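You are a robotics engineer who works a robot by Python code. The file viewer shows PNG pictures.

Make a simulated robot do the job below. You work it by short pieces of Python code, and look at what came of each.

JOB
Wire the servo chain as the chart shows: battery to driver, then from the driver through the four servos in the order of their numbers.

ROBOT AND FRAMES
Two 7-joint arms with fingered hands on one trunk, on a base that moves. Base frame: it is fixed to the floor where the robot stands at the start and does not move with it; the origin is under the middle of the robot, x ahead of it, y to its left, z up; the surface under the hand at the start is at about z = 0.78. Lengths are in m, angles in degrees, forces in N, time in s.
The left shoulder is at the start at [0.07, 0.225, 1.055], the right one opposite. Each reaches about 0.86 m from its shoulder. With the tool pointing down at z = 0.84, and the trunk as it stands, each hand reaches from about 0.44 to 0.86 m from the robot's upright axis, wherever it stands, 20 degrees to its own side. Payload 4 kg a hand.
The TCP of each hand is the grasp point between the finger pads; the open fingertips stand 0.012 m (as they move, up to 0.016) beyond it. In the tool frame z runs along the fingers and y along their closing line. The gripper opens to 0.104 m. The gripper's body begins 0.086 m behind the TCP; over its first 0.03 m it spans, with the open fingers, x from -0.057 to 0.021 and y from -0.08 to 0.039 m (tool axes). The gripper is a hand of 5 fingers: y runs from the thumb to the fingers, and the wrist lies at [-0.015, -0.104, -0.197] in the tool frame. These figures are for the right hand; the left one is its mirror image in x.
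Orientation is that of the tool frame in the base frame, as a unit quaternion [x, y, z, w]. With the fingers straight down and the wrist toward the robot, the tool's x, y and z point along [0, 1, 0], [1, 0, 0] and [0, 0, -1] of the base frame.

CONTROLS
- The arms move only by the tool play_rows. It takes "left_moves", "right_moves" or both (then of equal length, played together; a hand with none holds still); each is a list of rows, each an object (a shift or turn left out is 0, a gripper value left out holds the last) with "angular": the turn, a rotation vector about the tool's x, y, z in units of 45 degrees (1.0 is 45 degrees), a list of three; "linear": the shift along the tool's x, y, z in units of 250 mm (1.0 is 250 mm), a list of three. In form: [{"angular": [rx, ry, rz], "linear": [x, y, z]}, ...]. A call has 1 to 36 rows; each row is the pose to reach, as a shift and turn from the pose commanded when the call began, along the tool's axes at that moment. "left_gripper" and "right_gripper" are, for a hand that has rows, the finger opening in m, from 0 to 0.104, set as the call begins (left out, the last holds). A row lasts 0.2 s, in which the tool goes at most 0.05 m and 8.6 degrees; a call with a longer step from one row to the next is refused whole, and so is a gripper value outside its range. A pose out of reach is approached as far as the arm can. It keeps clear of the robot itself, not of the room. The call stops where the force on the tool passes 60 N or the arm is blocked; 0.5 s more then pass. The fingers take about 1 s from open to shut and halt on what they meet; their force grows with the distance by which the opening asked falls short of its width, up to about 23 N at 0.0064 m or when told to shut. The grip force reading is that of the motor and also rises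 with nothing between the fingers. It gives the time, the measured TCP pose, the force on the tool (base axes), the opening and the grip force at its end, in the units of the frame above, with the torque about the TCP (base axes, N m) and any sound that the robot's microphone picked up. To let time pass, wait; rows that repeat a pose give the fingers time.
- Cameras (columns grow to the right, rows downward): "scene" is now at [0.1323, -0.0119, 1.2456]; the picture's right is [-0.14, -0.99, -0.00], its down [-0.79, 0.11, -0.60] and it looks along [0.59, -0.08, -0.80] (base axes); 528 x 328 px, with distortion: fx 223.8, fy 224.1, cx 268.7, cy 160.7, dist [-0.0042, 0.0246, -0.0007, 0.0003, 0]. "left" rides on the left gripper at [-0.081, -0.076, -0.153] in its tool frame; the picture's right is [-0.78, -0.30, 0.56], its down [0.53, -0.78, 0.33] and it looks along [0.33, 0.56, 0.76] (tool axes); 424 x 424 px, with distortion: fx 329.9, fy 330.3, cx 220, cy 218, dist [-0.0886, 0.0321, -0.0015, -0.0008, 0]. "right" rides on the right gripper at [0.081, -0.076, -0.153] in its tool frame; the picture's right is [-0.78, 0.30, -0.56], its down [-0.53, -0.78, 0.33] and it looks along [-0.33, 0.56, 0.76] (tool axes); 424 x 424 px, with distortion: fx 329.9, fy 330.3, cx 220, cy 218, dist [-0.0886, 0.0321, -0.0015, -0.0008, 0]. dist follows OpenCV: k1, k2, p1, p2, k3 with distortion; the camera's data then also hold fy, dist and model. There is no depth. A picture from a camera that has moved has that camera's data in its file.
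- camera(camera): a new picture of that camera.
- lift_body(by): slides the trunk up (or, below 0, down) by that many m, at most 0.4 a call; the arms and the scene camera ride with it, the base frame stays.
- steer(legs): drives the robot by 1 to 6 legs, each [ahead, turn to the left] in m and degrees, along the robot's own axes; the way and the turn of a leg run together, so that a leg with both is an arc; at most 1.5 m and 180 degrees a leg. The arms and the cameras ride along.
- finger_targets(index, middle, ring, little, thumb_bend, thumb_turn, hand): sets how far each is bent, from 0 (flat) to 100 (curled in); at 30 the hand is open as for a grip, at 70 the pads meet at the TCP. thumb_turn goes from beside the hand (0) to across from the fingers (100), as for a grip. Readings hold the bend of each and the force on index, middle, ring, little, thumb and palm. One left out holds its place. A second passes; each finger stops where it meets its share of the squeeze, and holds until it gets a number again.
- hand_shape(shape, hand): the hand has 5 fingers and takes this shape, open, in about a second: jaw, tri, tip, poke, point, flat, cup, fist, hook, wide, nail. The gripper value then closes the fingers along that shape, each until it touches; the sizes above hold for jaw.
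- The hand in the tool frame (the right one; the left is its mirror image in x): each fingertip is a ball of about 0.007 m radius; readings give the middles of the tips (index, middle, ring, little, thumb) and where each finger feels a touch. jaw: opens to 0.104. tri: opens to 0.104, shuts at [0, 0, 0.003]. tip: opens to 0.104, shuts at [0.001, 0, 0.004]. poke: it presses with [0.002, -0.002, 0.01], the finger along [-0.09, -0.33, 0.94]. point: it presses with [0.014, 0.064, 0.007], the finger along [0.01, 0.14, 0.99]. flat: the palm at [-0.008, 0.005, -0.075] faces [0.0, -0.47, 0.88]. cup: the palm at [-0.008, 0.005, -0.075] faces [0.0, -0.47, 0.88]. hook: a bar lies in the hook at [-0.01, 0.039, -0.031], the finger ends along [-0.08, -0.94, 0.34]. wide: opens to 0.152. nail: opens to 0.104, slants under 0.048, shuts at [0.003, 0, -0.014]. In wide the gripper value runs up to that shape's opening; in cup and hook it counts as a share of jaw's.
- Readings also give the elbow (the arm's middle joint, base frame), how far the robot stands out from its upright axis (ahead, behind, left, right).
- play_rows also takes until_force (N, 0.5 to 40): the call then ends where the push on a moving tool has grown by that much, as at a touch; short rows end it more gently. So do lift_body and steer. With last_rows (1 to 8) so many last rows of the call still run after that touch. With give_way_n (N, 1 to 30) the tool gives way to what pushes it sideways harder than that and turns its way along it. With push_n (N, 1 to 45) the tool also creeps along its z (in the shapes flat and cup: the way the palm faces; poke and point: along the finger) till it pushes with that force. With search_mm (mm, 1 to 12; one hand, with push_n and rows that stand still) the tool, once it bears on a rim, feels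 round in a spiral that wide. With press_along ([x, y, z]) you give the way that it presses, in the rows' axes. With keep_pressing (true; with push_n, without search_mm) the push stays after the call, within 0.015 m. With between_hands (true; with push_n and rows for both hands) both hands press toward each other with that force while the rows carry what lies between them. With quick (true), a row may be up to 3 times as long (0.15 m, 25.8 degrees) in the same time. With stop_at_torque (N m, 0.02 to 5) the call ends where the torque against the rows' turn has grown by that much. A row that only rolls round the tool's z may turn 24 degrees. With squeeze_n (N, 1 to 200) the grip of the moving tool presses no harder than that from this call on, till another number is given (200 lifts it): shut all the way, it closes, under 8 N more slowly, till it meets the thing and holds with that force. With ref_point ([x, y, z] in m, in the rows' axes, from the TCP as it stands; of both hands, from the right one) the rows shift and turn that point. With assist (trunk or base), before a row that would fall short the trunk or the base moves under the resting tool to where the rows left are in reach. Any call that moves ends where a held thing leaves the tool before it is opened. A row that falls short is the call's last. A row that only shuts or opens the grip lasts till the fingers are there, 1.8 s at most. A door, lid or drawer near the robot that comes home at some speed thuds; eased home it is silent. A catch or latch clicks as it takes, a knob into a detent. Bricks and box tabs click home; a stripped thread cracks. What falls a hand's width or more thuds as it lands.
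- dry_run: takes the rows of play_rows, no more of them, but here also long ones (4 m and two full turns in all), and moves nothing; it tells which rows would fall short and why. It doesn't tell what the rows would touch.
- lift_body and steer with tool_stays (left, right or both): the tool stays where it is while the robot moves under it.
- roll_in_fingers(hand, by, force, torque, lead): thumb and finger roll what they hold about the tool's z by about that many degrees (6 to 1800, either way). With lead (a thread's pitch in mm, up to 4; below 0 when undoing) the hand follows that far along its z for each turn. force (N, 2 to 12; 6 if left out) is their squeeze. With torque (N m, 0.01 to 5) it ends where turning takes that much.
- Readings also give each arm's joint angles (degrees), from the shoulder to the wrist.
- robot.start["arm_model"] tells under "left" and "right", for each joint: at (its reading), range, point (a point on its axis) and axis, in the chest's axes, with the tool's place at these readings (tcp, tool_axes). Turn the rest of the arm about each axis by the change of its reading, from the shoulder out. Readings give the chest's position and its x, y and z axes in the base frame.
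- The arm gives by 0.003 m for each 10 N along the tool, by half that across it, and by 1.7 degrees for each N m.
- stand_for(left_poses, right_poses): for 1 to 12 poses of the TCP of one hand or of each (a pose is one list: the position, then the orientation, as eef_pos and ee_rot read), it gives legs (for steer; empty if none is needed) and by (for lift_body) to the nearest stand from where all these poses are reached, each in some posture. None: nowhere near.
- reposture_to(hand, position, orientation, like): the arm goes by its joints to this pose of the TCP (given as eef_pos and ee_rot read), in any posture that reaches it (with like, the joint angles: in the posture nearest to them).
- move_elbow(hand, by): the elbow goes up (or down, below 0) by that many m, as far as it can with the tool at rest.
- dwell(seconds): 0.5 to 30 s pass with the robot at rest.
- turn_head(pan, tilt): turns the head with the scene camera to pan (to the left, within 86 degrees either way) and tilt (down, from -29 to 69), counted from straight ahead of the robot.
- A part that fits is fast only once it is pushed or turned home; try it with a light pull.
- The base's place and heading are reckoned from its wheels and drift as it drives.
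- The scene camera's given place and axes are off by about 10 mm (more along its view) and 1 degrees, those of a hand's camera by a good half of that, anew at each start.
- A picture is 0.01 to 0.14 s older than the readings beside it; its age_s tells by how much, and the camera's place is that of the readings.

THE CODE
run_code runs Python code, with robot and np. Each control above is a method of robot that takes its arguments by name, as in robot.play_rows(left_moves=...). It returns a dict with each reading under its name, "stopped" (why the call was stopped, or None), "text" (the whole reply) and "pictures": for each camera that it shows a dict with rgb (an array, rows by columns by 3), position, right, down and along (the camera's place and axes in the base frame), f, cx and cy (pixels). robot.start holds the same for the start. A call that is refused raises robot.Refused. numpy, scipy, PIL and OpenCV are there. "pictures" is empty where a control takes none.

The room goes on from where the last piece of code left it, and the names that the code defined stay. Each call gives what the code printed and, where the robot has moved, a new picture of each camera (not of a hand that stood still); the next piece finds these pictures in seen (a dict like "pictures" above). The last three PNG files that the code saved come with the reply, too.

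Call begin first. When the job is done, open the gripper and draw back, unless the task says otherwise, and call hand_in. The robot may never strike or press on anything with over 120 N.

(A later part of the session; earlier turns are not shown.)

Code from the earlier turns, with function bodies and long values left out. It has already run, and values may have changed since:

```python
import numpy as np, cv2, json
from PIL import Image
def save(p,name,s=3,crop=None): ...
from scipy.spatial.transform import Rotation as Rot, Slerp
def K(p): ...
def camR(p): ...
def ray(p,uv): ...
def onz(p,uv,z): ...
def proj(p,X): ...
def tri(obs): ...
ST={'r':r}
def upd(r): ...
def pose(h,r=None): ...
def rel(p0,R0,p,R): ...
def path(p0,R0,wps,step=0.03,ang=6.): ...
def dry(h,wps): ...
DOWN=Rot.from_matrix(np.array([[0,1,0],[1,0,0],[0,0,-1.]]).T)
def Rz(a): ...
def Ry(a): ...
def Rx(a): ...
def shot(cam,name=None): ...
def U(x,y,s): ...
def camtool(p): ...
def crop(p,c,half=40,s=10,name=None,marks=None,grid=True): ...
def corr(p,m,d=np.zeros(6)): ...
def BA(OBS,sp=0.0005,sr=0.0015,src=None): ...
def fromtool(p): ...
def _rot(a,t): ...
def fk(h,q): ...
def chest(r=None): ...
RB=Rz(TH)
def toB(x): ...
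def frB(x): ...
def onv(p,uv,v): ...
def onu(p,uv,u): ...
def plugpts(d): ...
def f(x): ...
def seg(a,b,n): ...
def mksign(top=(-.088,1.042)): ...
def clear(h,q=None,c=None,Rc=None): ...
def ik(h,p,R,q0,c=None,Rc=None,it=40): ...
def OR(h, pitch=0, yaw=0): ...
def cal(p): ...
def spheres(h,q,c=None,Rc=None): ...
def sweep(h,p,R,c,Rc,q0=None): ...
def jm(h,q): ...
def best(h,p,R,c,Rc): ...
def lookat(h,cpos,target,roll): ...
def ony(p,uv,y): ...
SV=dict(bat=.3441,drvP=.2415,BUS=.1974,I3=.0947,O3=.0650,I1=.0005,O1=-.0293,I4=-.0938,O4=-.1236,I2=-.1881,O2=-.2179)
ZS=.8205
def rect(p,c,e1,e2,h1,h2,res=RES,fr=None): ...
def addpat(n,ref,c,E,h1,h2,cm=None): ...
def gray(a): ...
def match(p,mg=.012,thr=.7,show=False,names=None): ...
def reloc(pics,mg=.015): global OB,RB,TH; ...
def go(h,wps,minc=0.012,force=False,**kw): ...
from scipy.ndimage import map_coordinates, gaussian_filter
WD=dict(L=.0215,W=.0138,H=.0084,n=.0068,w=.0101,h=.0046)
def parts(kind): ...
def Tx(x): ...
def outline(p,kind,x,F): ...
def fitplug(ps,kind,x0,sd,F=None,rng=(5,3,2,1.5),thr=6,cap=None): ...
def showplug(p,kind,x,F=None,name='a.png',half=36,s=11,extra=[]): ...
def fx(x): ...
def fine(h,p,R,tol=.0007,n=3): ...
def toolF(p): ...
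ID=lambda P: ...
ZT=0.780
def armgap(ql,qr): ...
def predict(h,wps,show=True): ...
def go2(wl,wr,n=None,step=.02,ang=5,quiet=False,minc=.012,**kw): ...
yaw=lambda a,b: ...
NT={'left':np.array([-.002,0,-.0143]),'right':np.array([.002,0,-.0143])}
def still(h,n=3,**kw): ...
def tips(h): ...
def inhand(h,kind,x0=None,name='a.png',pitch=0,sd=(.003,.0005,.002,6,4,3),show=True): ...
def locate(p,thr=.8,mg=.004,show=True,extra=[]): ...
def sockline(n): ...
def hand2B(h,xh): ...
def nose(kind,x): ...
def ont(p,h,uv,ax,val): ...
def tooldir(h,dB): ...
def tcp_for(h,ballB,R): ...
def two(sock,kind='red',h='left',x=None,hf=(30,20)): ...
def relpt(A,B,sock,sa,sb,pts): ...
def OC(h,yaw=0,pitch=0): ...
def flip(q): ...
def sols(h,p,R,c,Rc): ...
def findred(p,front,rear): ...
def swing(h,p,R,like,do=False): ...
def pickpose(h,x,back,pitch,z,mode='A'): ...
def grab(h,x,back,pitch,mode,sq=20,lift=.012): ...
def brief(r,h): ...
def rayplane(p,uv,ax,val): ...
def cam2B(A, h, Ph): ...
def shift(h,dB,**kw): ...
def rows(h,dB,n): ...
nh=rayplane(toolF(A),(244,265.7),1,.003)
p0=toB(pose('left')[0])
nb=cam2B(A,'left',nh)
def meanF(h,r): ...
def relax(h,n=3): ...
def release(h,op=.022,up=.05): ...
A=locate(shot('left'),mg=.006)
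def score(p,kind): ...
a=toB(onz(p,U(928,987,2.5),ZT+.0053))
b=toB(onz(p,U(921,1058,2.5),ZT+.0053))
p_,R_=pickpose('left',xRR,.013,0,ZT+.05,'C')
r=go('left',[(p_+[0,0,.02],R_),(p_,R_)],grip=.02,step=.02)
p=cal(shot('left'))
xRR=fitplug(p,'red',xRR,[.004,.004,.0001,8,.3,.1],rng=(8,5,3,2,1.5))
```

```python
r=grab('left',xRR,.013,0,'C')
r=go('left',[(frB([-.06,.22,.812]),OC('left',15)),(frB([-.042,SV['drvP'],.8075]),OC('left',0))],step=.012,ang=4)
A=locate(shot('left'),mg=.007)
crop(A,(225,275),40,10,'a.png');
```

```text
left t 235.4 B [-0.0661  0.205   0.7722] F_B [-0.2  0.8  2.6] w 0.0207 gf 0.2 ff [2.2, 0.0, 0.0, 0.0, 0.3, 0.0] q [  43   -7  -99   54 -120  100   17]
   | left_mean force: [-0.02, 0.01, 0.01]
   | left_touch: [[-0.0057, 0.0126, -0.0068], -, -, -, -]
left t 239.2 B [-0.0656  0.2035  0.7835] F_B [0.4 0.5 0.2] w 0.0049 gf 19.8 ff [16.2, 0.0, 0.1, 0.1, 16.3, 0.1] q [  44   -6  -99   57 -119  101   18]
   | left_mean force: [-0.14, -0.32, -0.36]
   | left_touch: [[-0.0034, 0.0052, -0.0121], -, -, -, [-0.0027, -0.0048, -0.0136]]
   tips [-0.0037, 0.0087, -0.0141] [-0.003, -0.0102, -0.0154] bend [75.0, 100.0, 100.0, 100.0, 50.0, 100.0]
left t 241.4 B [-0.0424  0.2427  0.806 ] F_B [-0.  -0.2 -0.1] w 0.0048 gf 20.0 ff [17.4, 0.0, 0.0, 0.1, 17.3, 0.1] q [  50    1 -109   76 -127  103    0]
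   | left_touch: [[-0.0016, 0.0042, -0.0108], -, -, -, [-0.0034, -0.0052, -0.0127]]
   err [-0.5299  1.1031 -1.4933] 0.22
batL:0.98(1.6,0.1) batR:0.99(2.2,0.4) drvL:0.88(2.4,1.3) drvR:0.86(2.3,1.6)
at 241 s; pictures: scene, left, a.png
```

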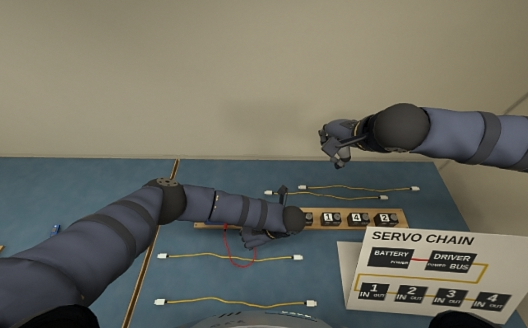

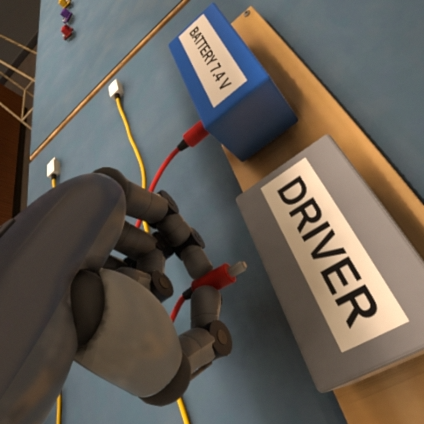

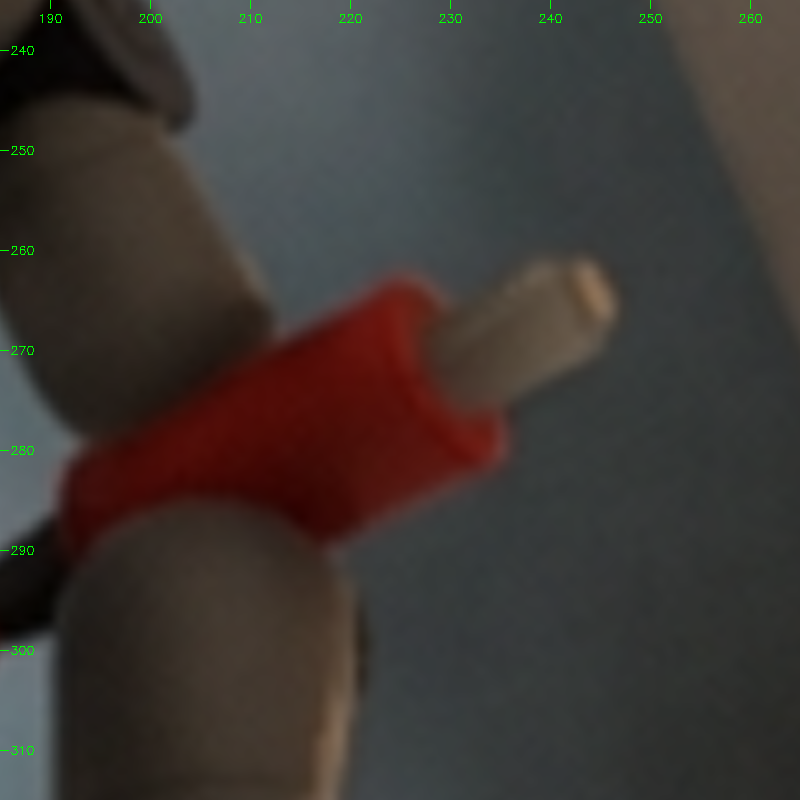

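```python
nh=rayplane(toolF(A),(244,264.3),1,.0026);print(nh)
nb=cam2B(A,'left',nh);print(nb)
tgt=np.array([-.004,SV['drvP']+.0004,ZS])
for i in range(2):
    r=shift('left',tgt-nb,step=.005)
    A=locate(shot('left'),mg=.007);nb=cam2B(A,'left',nh);print(nb,toB(pose('left')[0]))
r=upd(robot.play_rows(**rows('left',[.009,0,0],9),until_force=2));brief(r,'left')
p0=toB(pose('left')[0])
A=locate(shot('left'),mg=.007);nb=cam2B(A,'left',nh);print(nb)
r=still('left',10,push_n=10,search_mm=3,press_along=tooldir('left',[1,0,0]));brief(r,'left');print((toB(pose('left')[0])-p0)*1000,r['left_torque'])
A=locate(shot('left'),mg=.007);nb=cam2B(A,'left',nh);print(nb)
crop(A,(225,275),50,8,'a.png');
```

```text
[-0.0261  0.0026  0.0123]
[-0.0159  0.2414  0.8201]
batL:0.98(4.0,-0.4) batR:0.99(3.6,0.0) drvL:0.95(2.5,1.0) drvR:0.93(1.8,1.2) 
[-0.0036  0.2422  0.8213] [-0.0293  0.2437  0.8088]
batL:0.98(2.0,1.0) batR:0.99(2.6,1.2) drvL:0.95(2.7,1.7) drvR:0.92(2.6,1.8) 
[-0.0043  0.2411  0.8202] [-0.0315  0.2417  0.8071]
left t 244.9 B [-0.0258  0.2423  0.8074] F_B [-0.2 -0.1  0.4] w 0.0045 gf 19.6 ff [17.8, 0.0, 0.0, 0.0, 17.0, 0.0] q [  52    1 -109   73 -127  102   -2]
   | left_touch: [[-0.0006, 0.0039, -0.0101], -, -, -, [-0.0027, -0.0055, -0.0132]]
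   | stopped in row 8 (left hand): the force on the tool changed by as much as was asked; the commanded pose now lies on the row's line, as far along as the tool got
batL:0.98(4.1,1.7) batR:0.99(3.7,1.8) drvL:0.95(2.8,2.4) drvR:0.94(2.1,2.5) 
[0.0015 0.2418 0.8202]
left t 250.2 B [-0.0155  0.2423  0.808 ] F_B [-4.3  0.4 -1. ] w 0.0058 gf 19.7 ff [18.9, 0.1, 0.1, 0.1, 17.7, 0.1] q [  52    1 -109   74 -129  100    1]
   | left_mean force: [-5.78, -0.26, 0.43]
   | left_touch: [[-0.0011, 0.004, -0.0112], -, -, -, [-0.0016, -0.0053, -0.013]]
   | the left tool went since the first touch: [0.0076, -0.0002, -0.0002]
   | heard: snap
   | stopped in row 10 (left hand): it sank and bears again, or is held from two sides; the commanded pose is now the measured one
[10.2955 -0.0522  0.6   ] [0.0, -0.06, 0.01]
batL:0.98(2.3,0.6) batR:0.99(2.5,0.9) drvL:0.95(2.2,1.6) drvR:0.93(2.0,1.8) 
[0.011  0.2412 0.8216]
at 250 s; pictures: scene, left, a.png
```

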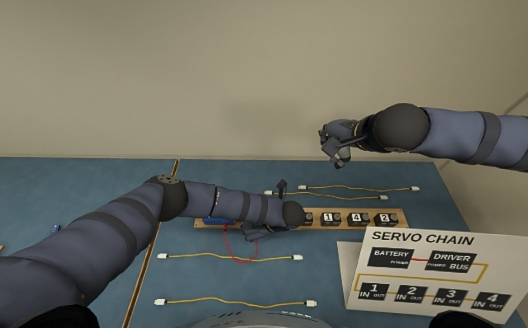

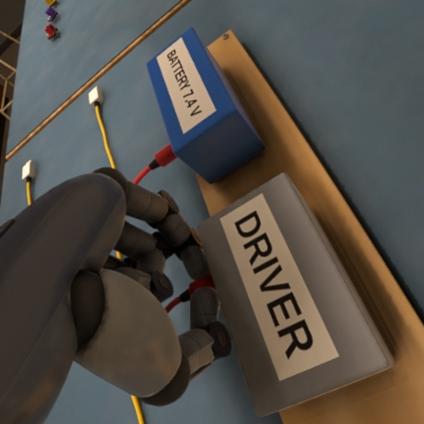

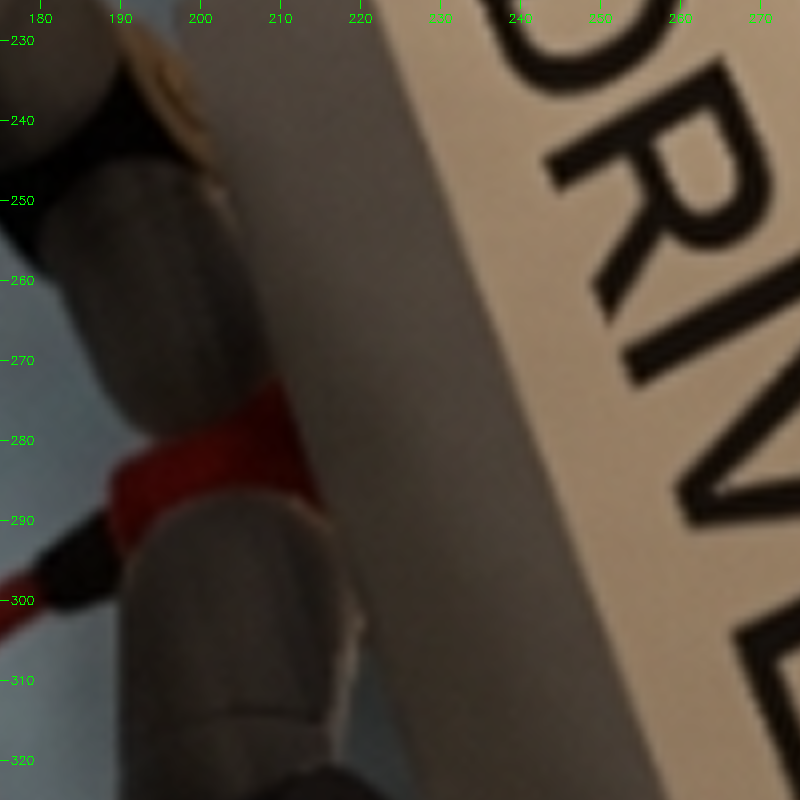

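```python
def relax(h,n=4):
    for i in range(n):
        F=meanF(h,still(h,3))
        if np.linalg.norm(F)<2: break
        upd(robot.play_rows(**rows(h,np.clip(F*[.0005,.00025,.0003],-.006,.006),2)))
    print('   F',F.round(1),toB(pose(h)[0]))
r=still('left',6,push_n=12,press_along=tooldir('left',[1,0,0]));brief(r,'left')
release('left',up=.07)
r=go('left',[(frB([-.03,.45,.94]),OC('left',20))],quiet=True)
swing('left',frB([-.03,.53,.93]),OR('left',0,90),[-10,60,-30,115,30,-45,35])
r=swing('left',frB([-.03,.53,.93]),OR('left',0,90),[10,62,-50,115,25,-45,55],do=True)
r=upd(robot.hand_shape(shape='tip',hand='left'))
r=go('left',[(frB([-.09,.535,.84]),OR('left',0,90))],grip=.026)
p=cal(shot('left'));save(p,'a.png',2)
```

```text
left t 251.7 B [-0.014   0.2412  0.8055] F_B [-11.2  -0.3  -0.1] w 0.0058 gf 19.6 ff [19.0, 0.0, 0.0, 0.0, 18.5, 0.0] q [  52    1 -110   73 -129  100    0]
   | left_mean force: [-9.28, -1.78, 0.07]
   | left_touch: [[-0.0023, 0.0038, -0.011], -, -, -, [-0.0028, -0.006, -0.0125]]
   F [-0.8 -2.5  0.3] [-0.0156  0.2411  0.8059]
left t 258.9 B [-0.0161  0.2412  0.8055] F_B [ 0.   0.1 -0.7] w 0.0231 gf 0.0 ff [0.0, 0.0, 0.1, 0.0, 0.0, 0.0] q [  52    1 -110   73 -129  100    1]
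   | left_mean force: [0.36, -0.16, 0.25]
q1 [-26.  66. -14. 127.  14. -49.  57.] e 0.0 box [-0.41  0.18  0.92] [0.11 0.77 1.33] {}
q1 [ -5.  79. -42. 127.   7. -46.  77.] e 0.0 box [-0.36  0.22  0.92] [0.11 0.79 1.33] {}
left t 267.4 B [-0.0288  0.5302  0.9305] F_B [-0.1 -0.3  0.2] w 0.0231 gf 0.1 ff [0.0, 0.0, 0.0, 0.0, 0.0, 0.0] q [ -6  79 -41 127   8 -46  76]
left t 269.7 B [-0.0911  0.5332  0.8394] F_B [-0.2 -0.5 -0.2] w 0.0323 gf 2.3 ff [0.1, 0.0, 0.1, 0.0, 0.0, 0.0] q [-18  70 -43 118 -15 -40  88]
   err [-0.8253 -1.8965 -0.5933] 0.35
at 270 s; pictures: scene, left, a.png
```

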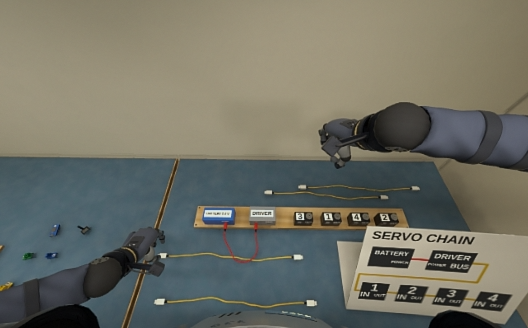

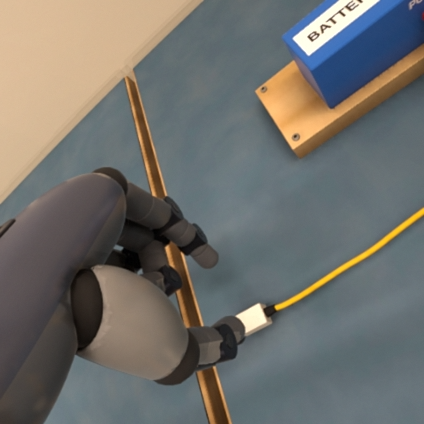

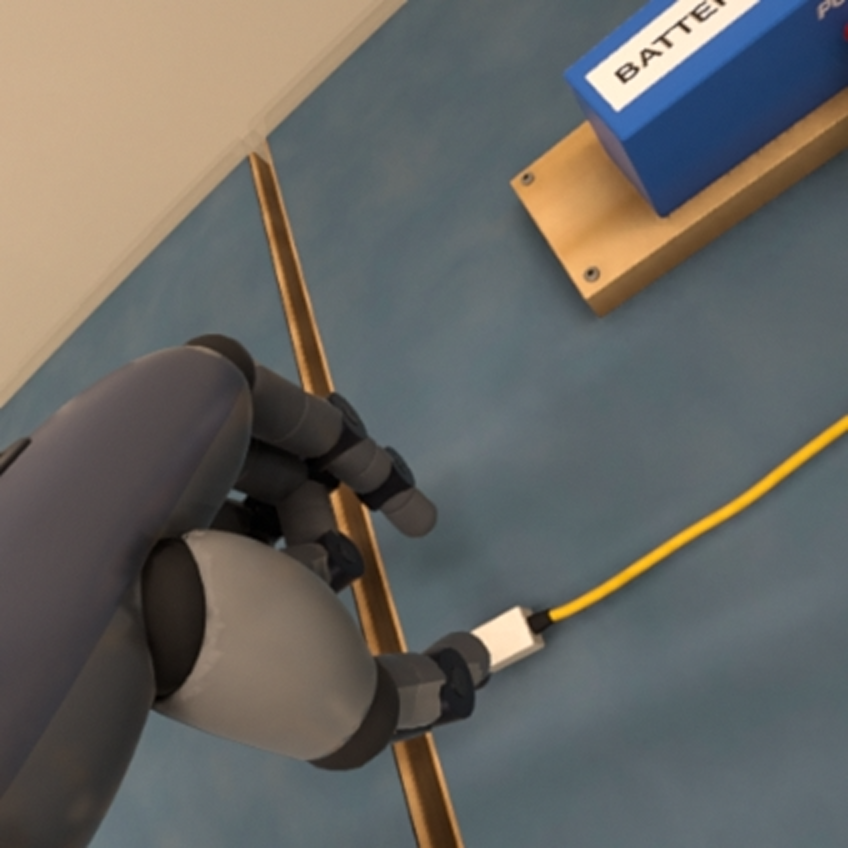

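```python
TT={'left':np.array([0.,0,.0035]),'right':np.array([0.,0,.0035])}
def pickpose(h,x,back,pitch,z,mode='A'):
    R=(OR(h,pitch,x[3]) if mode=='A' else OC(h,x[3],pitch)); g=np.array(x[:3])-Rz(x[3]).apply([back,0,0]); g[2]=z
    off=(NT if ST['r'][h+'_shape']=='nail' else TT)[h]
    return frB(g)-R.apply(off+[0,-.001,0]),R
ZW=ZT+.0042
xw=np.r_[-.1024,.551,ZW,90.6,0,0]
p_,R_=pickpose('left',xw,.015,15,ZT+.022)
r=go('left',[(p_,R_)],step=.015,quiet=True);fine('left',p_,R_)
p=cal(shot('left'));xw=fitplug(p,'white',xw,[.004,.004,.0001,5,.3,.3],rng=(8,5,3,2,1.5));print(fx(xw));a=showplug(p,'white',xw,name=None,half=36,s=9)
r=grab('left',xw,.015,15,'A')
xl,b=inhand('left','white',[.015,.001,-.004,0,-15,0],name=None)
Image.fromarray(np.hstack([a[:576],b])).save('a.png')
```

```text
pos [-101.6  555.2  784.2] ypr [90.1  0.   0.1]
left t 276.3 B [-0.1005  0.541   0.7916] F_B [-0.7  1.3  5.5] w 0.0259 gf 0.0 ff [0.0, 0.1, 0.0, 0.0, 4.5, 0.0] q [-26  65 -34 102 -26 -13 102]
   | left_mean force: [-0.1, 0.69, 1.49]
   | left_touch: [-, -, -, -, [0.0063, -0.0229, 0.0123]]
left t 280.7 B [-0.1008  0.5426  0.8037] F_B [ 0.3 -0.2  0. ] w 0.0065 gf 9.3 ff [9.9, 0.0, 0.0, 0.1, 9.9, 0.0] q [-27  66 -33 104 -25 -14 102]
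   | left_mean force: [0.04, 0.05, -0.16]
   | left_touch: [[-0.0003, 0.007, 0.0042], -, -, -, [0.0004, -0.0064, 0.0036]]
   tips [-0.0005, 0.0107, 0.0035] [0.0003, -0.0128, 0.0026] bend [66.0, 100.0, 100.0, 100.0, 67.0, 100.0]
   inhand pos [15.1  0.8 -4.3] ypr [  1.  -19.3   1.5]
at 281 s; pictures: scene, left, a.png
```

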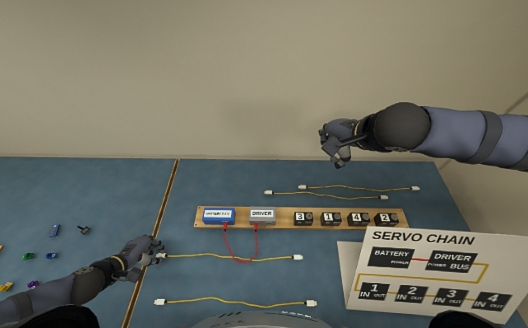

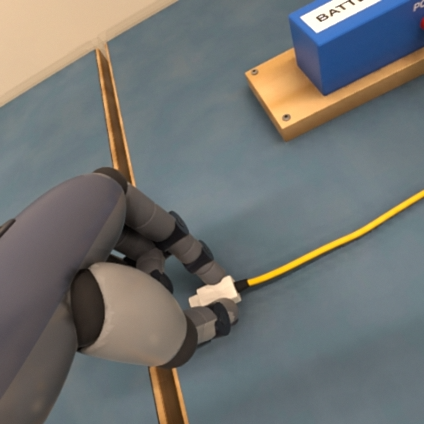

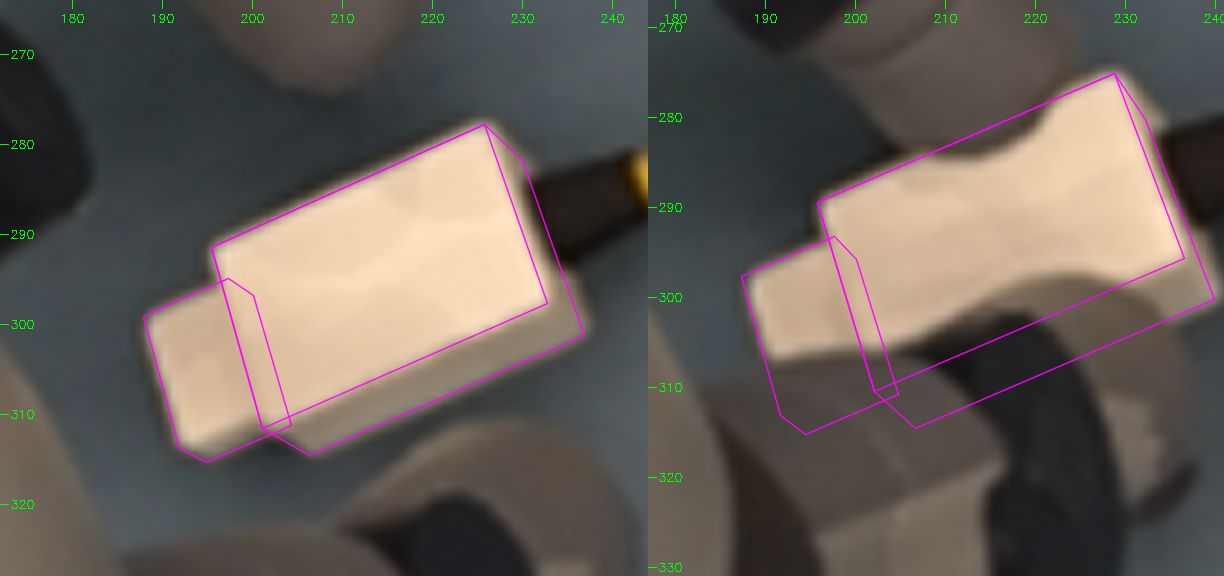

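```python
r=upd(robot.dwell(seconds=6));brief(r,'left');xl2,a=inhand('left','white',xl,name=None)
r=still('left',5,grip=0.,squeeze_n=200);brief(r,'left');xl3,b=inhand('left','white',xl,name=None)
Image.fromarray(np.hstack([a,b])).save('a.png')
c,Rc=chest()
xr_w=np.r_[toB([.4859,-.2187,0])[:2],ZW,-90,0,0];print(xr_w)
p_,R_=pickpose('right',xr_w,.015,17,ZT+.008)
for q,cl in sols('right',p_+[0,0,.02],R_,c,Rc): print('pick',q,cl)
for q,cl in sols('right',frB([-.03,0,.8275]),OR('right',17),c,Rc): print('I1',q,cl)
print(ST['r']['right_joint angles'],toB(pose('right')[0]))
```

```text
left t 286.7 B [-0.1008  0.5426  0.8037] F_B [-0.1 -1.2 -0.3] w 0.0065 gf 8.8 ff [9.9, 0.1, 0.0, 0.0, 9.9, 0.0] q [-27  66 -33 104 -25 -14 102]
   | left_mean force: [0.08, -0.08, -0.13]
   | left_touch: [[-0.0014, 0.0068, 0.0039], -, -, -, [0.0003, -0.0068, 0.0033]]
   inhand pos [15.1  0.7 -4.4] ypr [  2.5 -22.7   2.5]
left t 287.8 B [-0.1007  0.5427  0.8037] F_B [-0.5 -0.3 -0.8] w 0.0055 gf 10.5 ff [10.7, 0.0, 0.2, 0.0, 10.8, 0.1] q [-27  66 -33 104 -25 -14 102]
   | left_mean force: [-0.1, -0.14, -0.01]
   | left_touch: [[-0.0004, 0.0064, 0.0042], -, -, -, [0.0006, -0.008, 0.0034]]
   inhand pos [14.8  0.7 -4.5] ypr [  1.3 -23.2   2.5]
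[ -0.0995   0.0945   0.7842 -90.       0.       0.    ]
pick [-16, 32, -46, 109, -19, -42, 72] {'fore': 0.051, 'wrist': 0.056, 'palm': 0.047}
pick [2, 41, -70, 109, 156, 49, -85] {'fore': 0.046, 'wrist': 0.056, 'palm': 0.047}
I1 [66, 45, -121, 81, -42, 40, 94] {'fore': 0.055, 'cam': 0.012, 'stalk': 0.034}
I1 [66, 45, -121, 81, 138, -40, -86] {'fore': 0.055, 'cam': 0.012, 'stalk': 0.034}
[85.3, 57.8, -93.6, 131.8, 50.8, -66.0, 62.1] [0.0617 0.0488 1.1194]
at 288 s; pictures: scene, a.png
```

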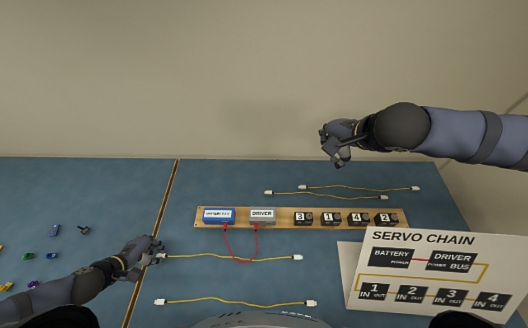

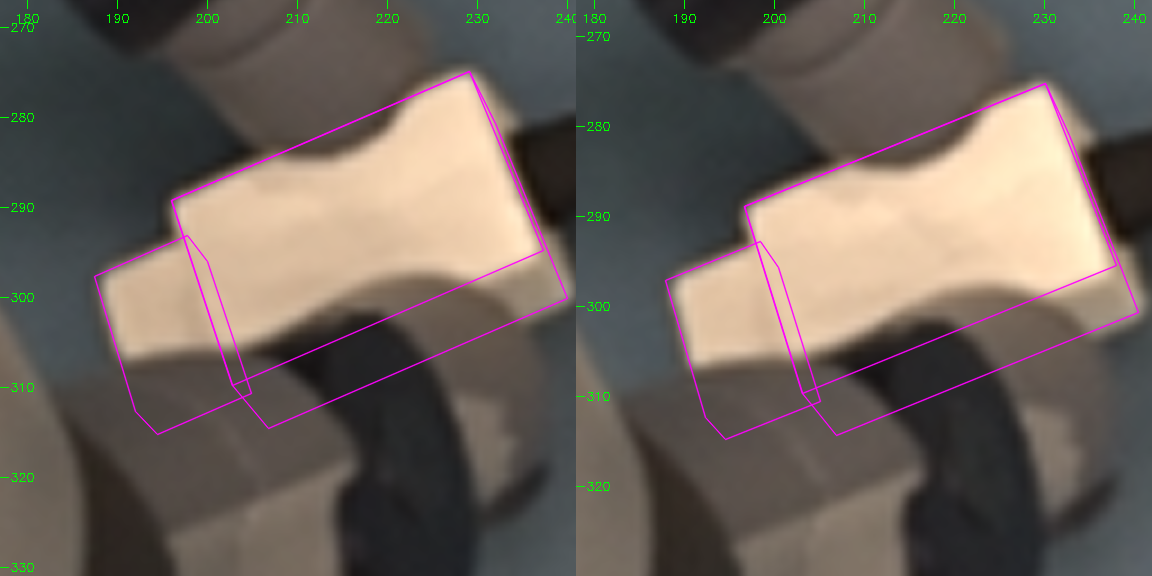

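```python
r=upd(robot.hand_shape(shape='tip',hand='right'))
p_,R_=pickpose('right',xr_w,.017,18,ZT+.024)
w=[(frB([-.02,.14,1.0]),OR('right',10,-85)),(p_+RB.apply([0,.02,.08]),R_),(p_,R_)]
predict('right',w);predict('right',w+[(p_-[0,0,.016],R_)]);print(dry('right',w))
```

```text
right pred q [  36.   42. -112.  112.  -24.  -60.  125.] err 0.0 jm 8.0 {'fore': 0.038, 'wrist': 0.057, 'palm': 0.044}
right pred q [  35.   41. -111.  109.  -25.  -58.  126.] err 0.0 jm 8.0 {'upper': 0.078, 'fore': 0.031, 'wrist': 0.052, 'palm': 0.043}
every row is in reach
right fingertips at the last pose, as now bent (base frame): [[0.542, -0.194, 0.804], [0.484, -0.225, 0.849], [0.483, -0.244, 0.853], [0.484, -0.257, 0.854], [0.426, -0.209, 0.806]]
at 289 s; pictures: scene, right
```

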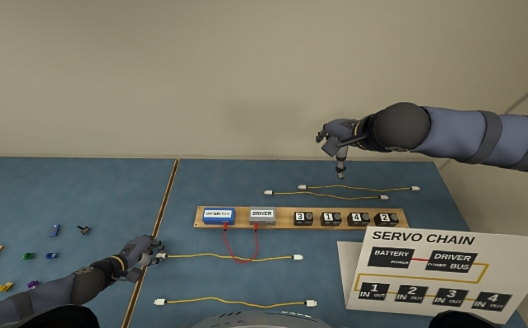

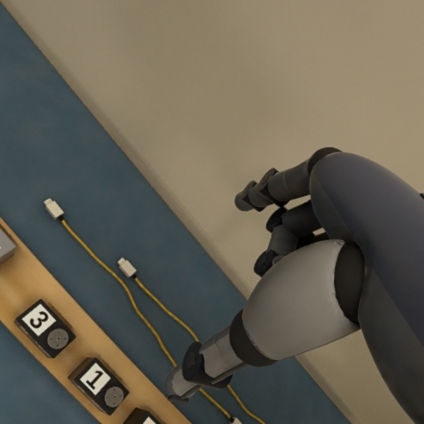

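```python
r=go('right',w[:2],grip=.026,step=.02,ang=4)
r=go('right',w[2:],step=.012);fine('right',p_,R_)
p=cal(shot('right'));xr_w=fitplug(p,'white',xr_w,[.005,.005,.0001,5,.3,.3],rng=(9,6,3,2,1.5));print(fx(xr_w));showplug(p,'white',xr_w,half=45,s=9);
```

```text
right t 292.5 B [-0.0987  0.1308  0.8856] F_B [ 0.7 -0.1  0.2] w 0.028 gf 0.0 ff [0.1, 0.0, 0.1, 0.0, 0.0, 0.1] q [  40   44 -110  126  -16  -70  117]
   err [-0.2254  0.2994 -1.722 ] 0.34
right t 294.2 B [-0.0987  0.1108  0.8066] F_B [-0.2  0.7 -0.8] w 0.028 gf 0.0 ff [0.0, 0.0, 0.1, 0.0, 0.1, 0.0] q [  36   42 -111  112  -24  -59  125]
   err [-0.2455  0.2996 -0.722 ] 0.26
   clear {'fore': 0.038, 'wrist': 0.057, 'palm': 0.044}
pos [-98.9  91.1 784.2] ypr [-90.5  -0.    0. ]
at 296 s; pictures: scene, right, a.png
```

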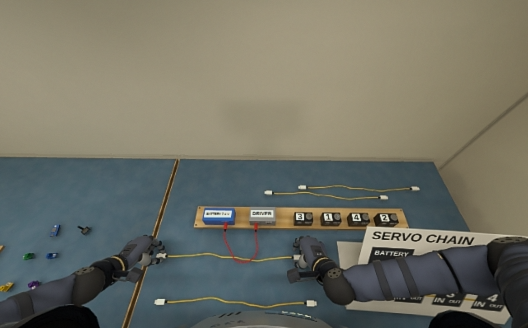

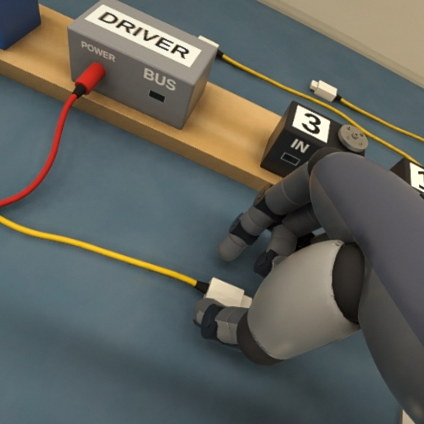

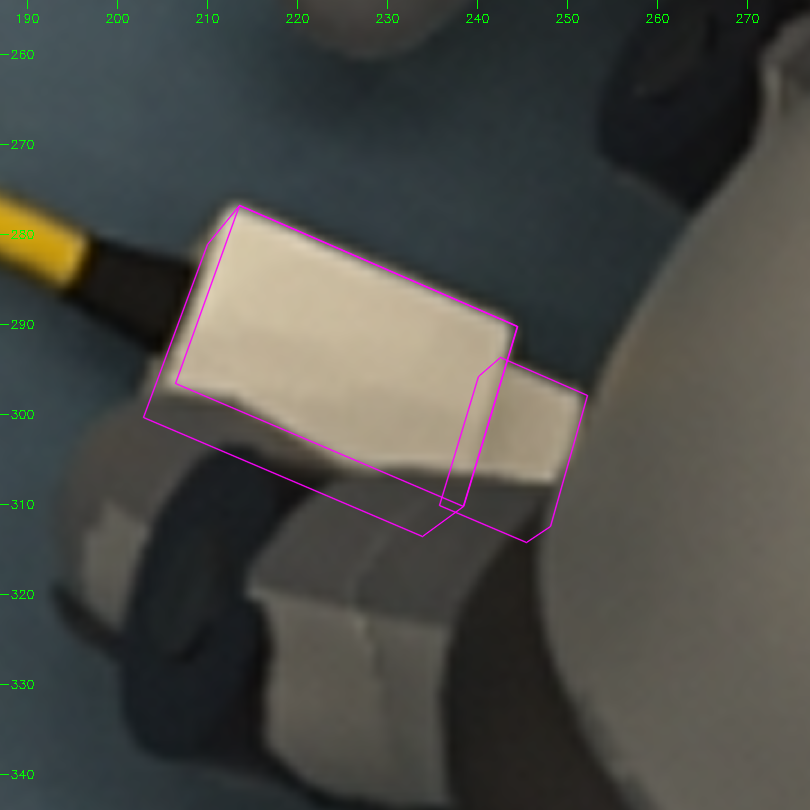

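```python
WD['L']=.0219
r=grab('right',xr_w,.0165,18,'A',sq=200)
xr,b=inhand('right','white',[.0165,-.001,-.004,0,-18,0],sd=(.003,.0005,.002,3,3,2))
```

```text
right t 299.8 B [-0.0977  0.1062  0.793 ] F_B [-0.4 -0.4  3.5] w 0.028 gf 0.1 ff [0.0, 0.1, 0.0, 0.0, 3.4, 0.1] q [  34   42 -110  108  -25  -57  126]
   | right_mean force: [0.0, -0.4, 1.41]
   | right_touch: [-, -, -, -, [-0.0056, -0.0229, 0.0107]]
right t 304.8 B [-0.0969  0.1066  0.8036] F_B [-0.1  0.4  0.2] w 0.008 gf 10.6 ff [9.6, 0.0, 0.0, 0.0, 9.6, 0.0] q [  34   43 -110  111  -24  -58  125]
   | right_mean force: [0.03, 0.2, 0.17]
   | right_touch: [[0.0014, 0.0059, 0.0042], -, -, -, [-0.0005, -0.0084, 0.0031]]
   tips [0.0002, 0.0095, 0.0036] [-0.0006, -0.0141, 0.0032] bend [67.0, 100.0, 100.0, 100.0, 67.0, 100.0]
   inhand pos [17.6 -0.6 -3.1] ypr [  0.2 -22.1  -0.3]
at 305 s; pictures: scene, right, a.png
```

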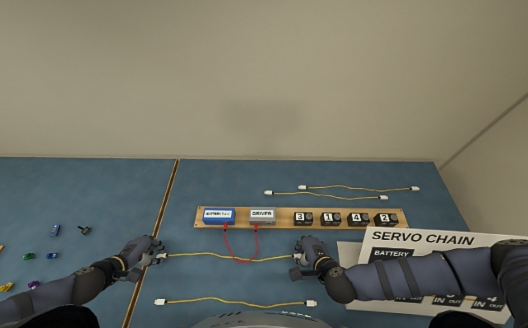

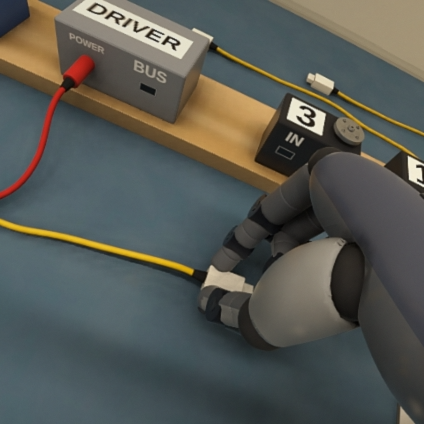

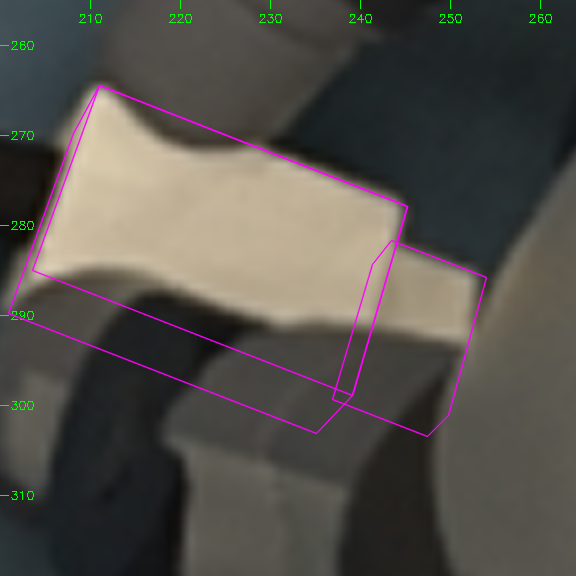

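```python
wl=[(frB([-.125,.53,.803]),OR('left',15,80)),(frB([-.135,.485,.815]),OR('left',15,55))]
wr=[(frB([-.125,.115,.803]),OR('right',18,-80)),(frB([-.135,.15,.815]),OR('right',18,-55))]
print(dry('right',wr));print(dry('left',wl))
r=go2(wl,wr,step=.008,ang=3)
```

```text
every row is in reach
right fingertips at the last pose, as now bent (base frame): [[0.448, -0.161, 0.812], [0.458, -0.19, 0.868], [0.469, -0.204, 0.869], [0.477, -0.215, 0.87], [0.431, -0.178, 0.812]]
every row is in reach
left fingertips at the last pose, as now bent (base frame): [[0.404, 0.155, 0.811], [0.404, 0.182, 0.87], [0.41, 0.2, 0.871], [0.415, 0.212, 0.874], [0.382, 0.163, 0.811]]
pred [  7.  74. -73. 105. -29.   0.  91.] [  48.   40. -122.  112.  -20.  -37.  105.] ik 0.0002 maxdist 0.436 {'Rfore': 0.018, 'Rwrist': 0.04, 'Rpalm': 0.04}
left t 307.9 B [-0.1372  0.4827  0.8142] F_B [ 0.4  0.6 -0.4] w 0.0064 gf 10.3 ff [10.3, 0.0, 0.0, 0.0, 10.3, 0.1] q [  8  74 -74 106 -25   0  88]
   | left_touch: [[-0.001, 0.0062, 0.0045], -, -, -, [0.0001, -0.0074, 0.0034]]
right t 307.9 B [-0.1362  0.15    0.8144] F_B [ 0.6 -0.8 -0.1] w 0.008 gf 10.1 ff [9.5, 0.1, 0.0, 0.0, 9.6, 0.0] q [  47   40 -122  111  -21  -37  106]
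   | right_touch: [[0.0005, 0.006, 0.0037], -, -, -, [-0.0003, -0.0082, 0.0023]]
at 308 s; pictures: scene, right, left
```

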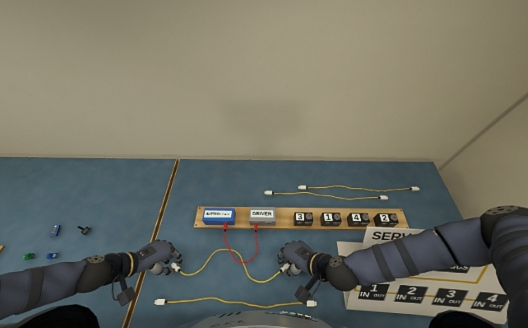

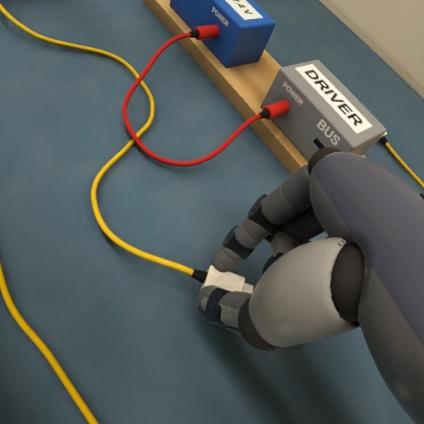

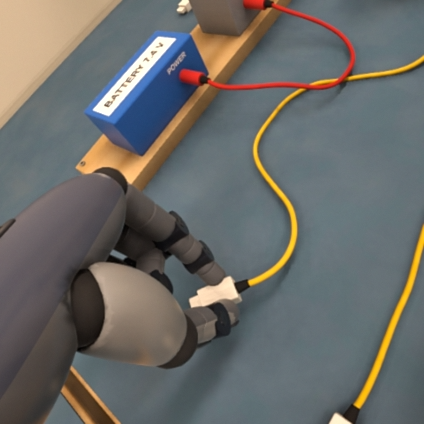

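```python
wl=[(frB([-.125,.53,.81]),OR('left',15,80))]
wr=[(frB([-.125,.125,.81]),OR('right',18,-80))]
r=go2(wl,wr,step=.01,ang=4,quiet=True)
r=upd(robot.steer(legs=[[-.08,0]],until_force=6));print(r['stopped'],r['robot x, y, heading']);brief(r,'left');brief(r,'right');print(clear('right'))
r=upd(robot.turn_head(pan=5,tilt=58))
```

```text
pred [-31.  68. -32. 105. -26.  -8.  97.] [  36.   43. -113.  113.  -26.  -55.  119.] ik 0.0001 maxdist 0.405 {'Rfore': 0.019, 'Rwrist': 0.04, 'Rpalm': 0.05}
None [0.0983, -0.1648, 7.6]
left t 311.8 B [-0.2052  0.5312  0.8098] F_B [ 0.1 -0.4  0.1] w 0.0055 gf 10.2 ff [10.8, 0.0, 0.1, 0.0, 10.7, 0.0] q [-30  68 -32 105 -26  -8  97]
   | left_touch: [[-0.001, 0.0062, 0.0042], -, -, -, [-0.0007, -0.0081, 0.0038]]
right t 311.8 B [-0.2058  0.1263  0.8104] F_B [ 0.2 -0.5 -0.6] w 0.008 gf 9.9 ff [9.6, 0.1, 0.0, 0.0, 9.6, 0.1] q [  35   43 -113  113  -26  -55  119]
   | right_touch: [[0.0006, 0.0059, 0.004], -, -, -, [0.0002, -0.0083, 0.003]]
{'upper': 0.148, 'fore': 0.117, 'wrist': 0.126, 'cam': 0.211, 'stalk': 0.138, 'palm': 0.077, 'fing': 0.096, 'wallR': 0.228, 'table': 0.163}
at 313 s; pictures: scene, right, left
```

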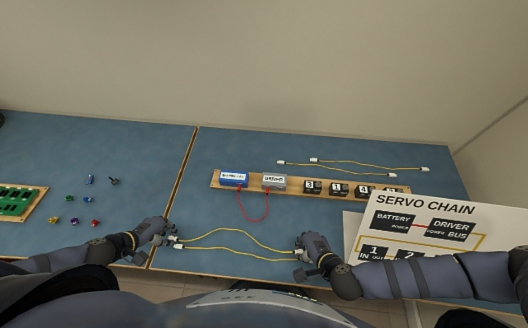

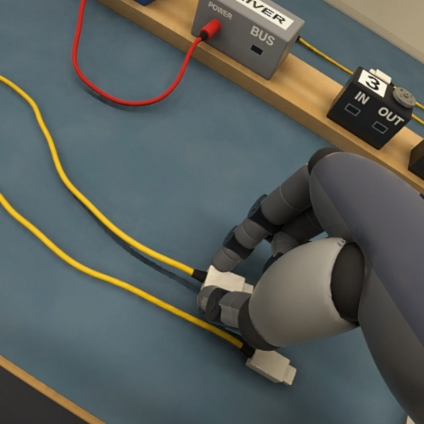

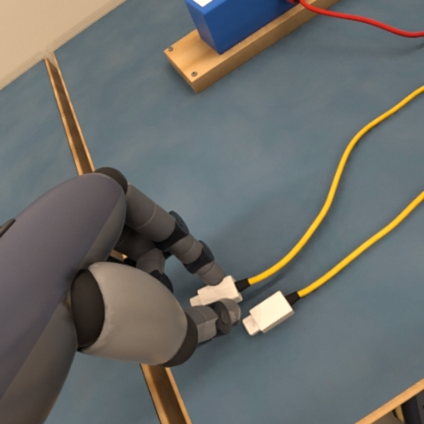

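```python
wl=[(frB([-.19,.50,.87]),OR('left',15,60)),(frB([-.16,.37,.90]),OR('left',15,10))]
wr=[(frB([-.19,.13,.87]),OR('right',18,-60)),(frB([-.16,.14,.90]),OR('right',18,-10))]
r=go2(wl,wr,step=.015,ang=4)
c,Rc=chest();print(clear('right',None,c+RB.apply([.1,0,0]),Rc))
```

```text
pred [  89.   46. -147.  109.  -28.   13.   97.] [  88.   26. -146.  107.    3.    6.   83.] ik 0.0182 maxdist 0.407 {'Rfore': 0.025, 'Rwrist': 0.03, 'Rpalm': 0.049}
Traceback (most recent call last):
  File "code69", line 4, in <module>
    r=go2(wl,wr,step=.015,ang=4)
  File "code30", line 22, in go2
    if min(mn.values())<minc or em>.002: raise RuntimeError('guard')
                                         ^^^^^^^^^^^^^^^^^^^^^^^^^^^
RuntimeError: guard
at 313 s; pictures: none, as the robot has not moved
```

```python
wl=[(frB([-.19,.51,.87]),OR('left',15,78)),(frB([-.10,.46,.91]),OR('left',15,65)),(frB([-.06,.35,.91]),OR('left',15,15))]
wr=[(frB([-.19,.135,.87]),OR('right',18,-78)),(frB([-.10,.15,.91]),OR('right',18,-65)),(frB([-.06,.13,.91]),OR('right',18,-15))]
for k in (1,2,3): go2(wl[:k],wr[:k],step=.015,ang=4,dry=True)
print(dry('left',wl).split('\n')[0],dry('right',wr).split('\n')[0])
```

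```text
pred [-26.  79. -36. 117. -19. -14.  97.] [  43.   46. -113.  124.  -17.  -58.  111.] ik 0.0 maxdist 0.407 {}
pred [ 32.  76. -78. 115.  45. -18.  37.] [  63.   43. -115.  118.    7.  -40.   96.] ik 0.0001 maxdist 0.407 {}
pred [ 54.  50. -88.  94. 104. -44. -45.] [  92.   23. -147.   91.   10.   19.   85.] ik 0.0036 maxdist 0.407 {'Rfore': 0.025, 'Rwrist': 0.03, 'Rpalm': 0.042}
every row is in reach every row is in reach
at 313 s; pictures: scene
```

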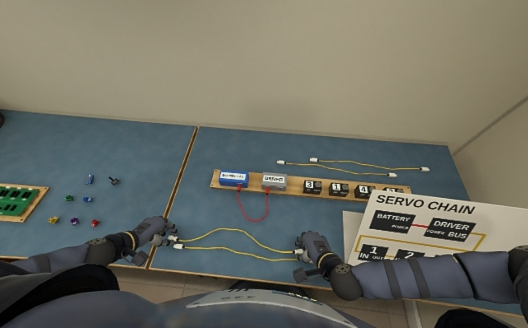

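```python
r=go2(wl[:2],wr[:2],step=.015,ang=4)
r=upd(robot.move_elbow(hand='right',by=-0.05));brief(r,'right');print(r['right_elbow'],clear('right'))
go2(wl[2:],wr[2:],step=.015,ang=4,dry=True)
```

```text
pred [ 32.  76. -78. 115.  45. -18.  37.] [  63.   43. -115.  118.    7.  -40.   96.] ik 0.0001 maxdist 0.407 {}
left t 316.0 B [-0.101   0.4609  0.9095] F_B [0.1 0.9 0.2] w 0.0071 gf 10.3 ff [10.8, 0.0, 0.1, 0.0, 10.8, 0.0] q [ 30  76 -76 115  46 -18  36]
   | left_touch: [[-0.0012, 0.0062, 0.0037], -, -, -, [0.0007, -0.0087, 0.0029]]
right t 316.0 B [-0.0997  0.1498  0.9114] F_B [0.2 0.2 0.8] w 0.008 gf 10.1 ff [9.5, 0.0, 0.1, 0.0, 9.6, 0.1] q [  63   43 -114  118    7  -40   96]
   | right_touch: [[0.0012, 0.0059, 0.0042], -, -, -, [-0.0004, -0.0084, 0.003]]
right t 317.2 B [-0.0998  0.1496  0.9114] F_B [ 0.1  0.5 -0.4] w 0.008 gf 10.2 ff [9.5, 0.0, 0.1, 0.0, 9.6, 0.0] q [ 46  46 -94 118  15 -43  76]
   | right_touch: [[0.0015, 0.0061, 0.0042], -, -, -, [0.0002, -0.0076, 0.0031]]
[0.3994, -0.5764, 1.1904] {'upper': 0.149, 'fore': 0.064, 'wrist': 0.074, 'cam': 0.187, 'stalk': 0.113, 'palm': 0.069, 'fing': 0.141, 'wallR': 0.215, 'table': 0.261}
pred [ 53.  50. -86.  94. 103. -45. -44.] [  92.   23. -147.   91.    9.   19.   85.] ik 0.0173 maxdist 0.31 {'Rfore': 0.025, 'Rwrist': 0.03, 'Rpalm': 0.042}
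at 317 s; pictures: scene, right, left
```

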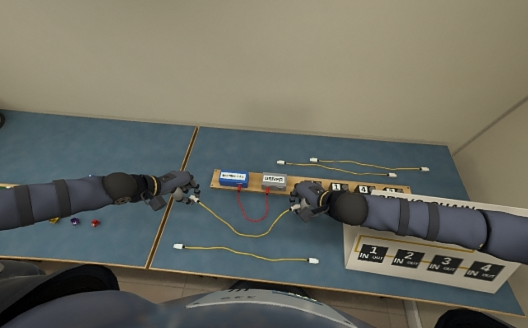

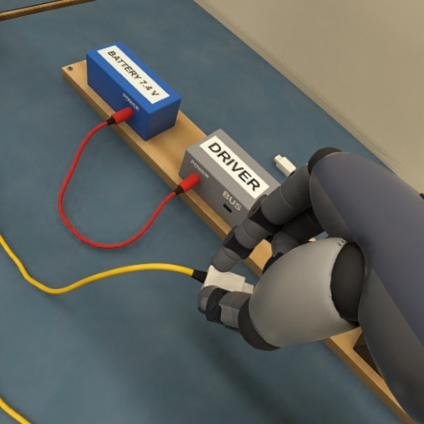

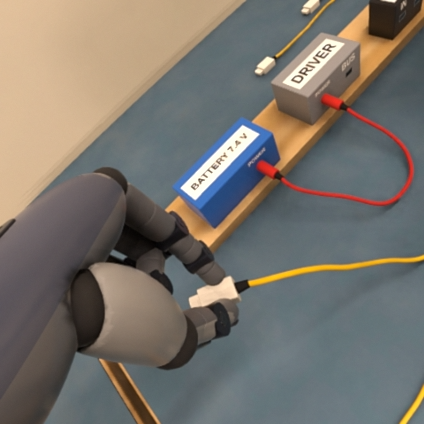

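```python
r=go('left',[(frB([-.07,.37,.91]),OR('left',15,15))],step=.015,ang=4)
def swingpath(h,p,R,like):
    q1,e=ik(h,p,R,like,it=200);q0=np.array(ST['r'][h+'_joint angles']);c,Rc=chest()
    for t in np.linspace(0,1,6):
        pp,RR,_,_=fk(h,q0+(q1-q0)*t);Rh=Rz(90 if h=='right' else -90)*DOWN
        print('  ',toB(Rc@pp+c).round(3),(RB.inv()*Rot.from_matrix(Rc@RR)*Rh.inv()).as_euler('ZYX',degrees=True).round())
tg=(frB([-.02,.09,.93]),OR('right',18,-5));lk=[70,40,-120,95,-42,35,94]
swingpath('right',*tg,lk);swing('right',*tg,lk)
```

```text
left t 320.1 B [-0.0692  0.3698  0.91  ] F_B [ 0.5  0.1 -0.4] w 0.0071 gf 10.2 ff [10.8, 0.0, 0.0, 0.1, 10.8, 0.1] q [ 52  54 -86  96 104 -45 -47]
   | left_touch: [[-0.0012, 0.0065, 0.0046], -, -, -, [0.0002, -0.0076, 0.0025]]
   err [ 0.8091 -0.065   0.0067] 0.18
   [-0.101  0.15   0.909] [-65.  18.  -0.]
   [-0.055  0.181  0.926] [-53.  21.  13.]
   [-0.034  0.199  0.939] [-39.  20.  21.]
   [-0.029  0.194  0.941] [-24.  18.  21.]
   [-0.029  0.159  0.934] [-12.  17.  14.]
   [-0.02  0.09  0.93] [-5. 18. -0.]
q1 [  81.   34. -122.   80.  -37.   43.  111.] e 0.0 box [-0.28 -0.3   0.91] [0.09 0.22 1.35] {'fore': 0.016, 'wrist': 0.03, 'cam': 0.067, 'stalk': 0.081, 'palm': 0.065}
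at 320 s; pictures: scene, left
```

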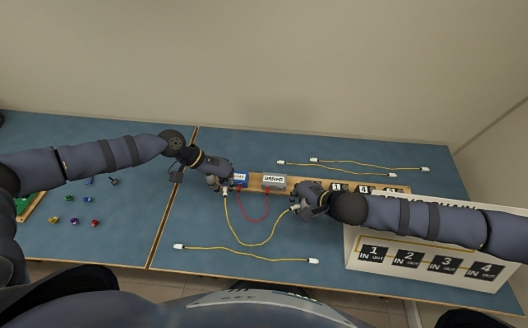

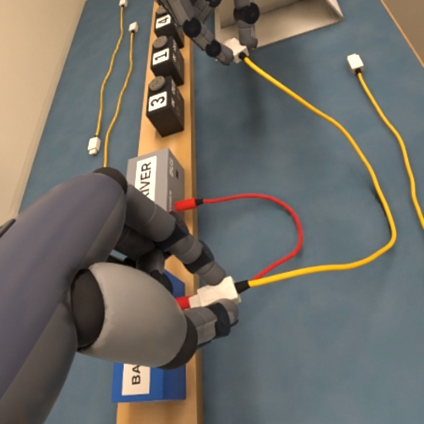

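```python
r=upd(robot.lift_body(by=0.045));print(r['chest position'])
tg=(frB([-.02,.09,.975]),OR('right',18,-5))
r=swing('right',*tg,lk,do=True)
r=upd(robot.steer(legs=[[.10,0]],tool_stays='both',until_force=8));print(r['stopped'],r['robot x, y, heading'],toB(r['chest position']));brief(r,'left');brief(r,'right');print(clear('right'))
xr2,b=inhand('right','white',xr,sd=(.003,.0005,.002,3,3,2),name=None);xl2,a=inhand('left','white',[.015,.001,-.004,0,-17,0],sd=(.003,.0005,.002,3,3,2),name=None)
Image.fromarray(np.hstack([a,b])).save('a.png')
```

```text
[0.0984, -0.1643, 1.4026]
q1 [  81.   34. -122.   81.  -37.   42.  112.] e 0.0 box [-0.28 -0.3   0.96] [0.09 0.22 1.4 ] {'fore': 0.054, 'wrist': 0.06, 'palm': 0.077}
right t 325.1 B [-0.0207  0.0903  0.9751] F_B [ 0.4  1.3 -0.9] w 0.0078 gf 10.1 ff [9.4, 0.0, 0.0, 0.0, 9.4, 0.0] q [  81   34 -122   81  -37   42  112]
   | right_touch: [[0.0017, 0.0052, 0.0039], -, -, -, [0.0016, -0.0081, 0.0033]]
None [0.1945, -0.1493, 7.9] [-0.3768  0.2043  1.4028]
left t 328.0 B [-0.0696  0.3704  0.9554] F_B [-0.3 -0.3  0. ] w 0.0067 gf 10.7 ff [10.3, 0.0, 0.1, 0.0, 10.2, 0.0] q [ 48  64 -93 114  92 -34 -37]
   | left_touch: [[-0.0019, 0.0061, 0.0043], -, -, -, [-0.0016, -0.0074, 0.0036]]
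right t 328.0 B [-0.0208  0.0892  0.975 ] F_B [0.6 1.3 0.8] w 0.0076 gf 10.3 ff [9.2, 0.0, 0.1, 0.2, 9.3, 0.1] q [  86   40 -132  103  -45   26  120]
   | right_touch: [[0.0008, 0.0063, 0.0043], -, -, -, [-0.0002, -0.0078, 0.0035]]
{'upper': 0.278, 'fore': 0.137, 'wrist': 0.142, 'cam': 0.113, 'stalk': 0.123, 'palm': 0.108, 'fing': 0.107, 'wallR': 0.237, 'table': 0.326}
   inhand pos [17.1 -0.5 -2.9] ypr [  0.8 -23.1  -0.4]
   inhand pos [15.1  0.8 -5.6] ypr [  1.5 -19.9   0.4]
at 328 s; pictures: scene, right, left, a.png
```

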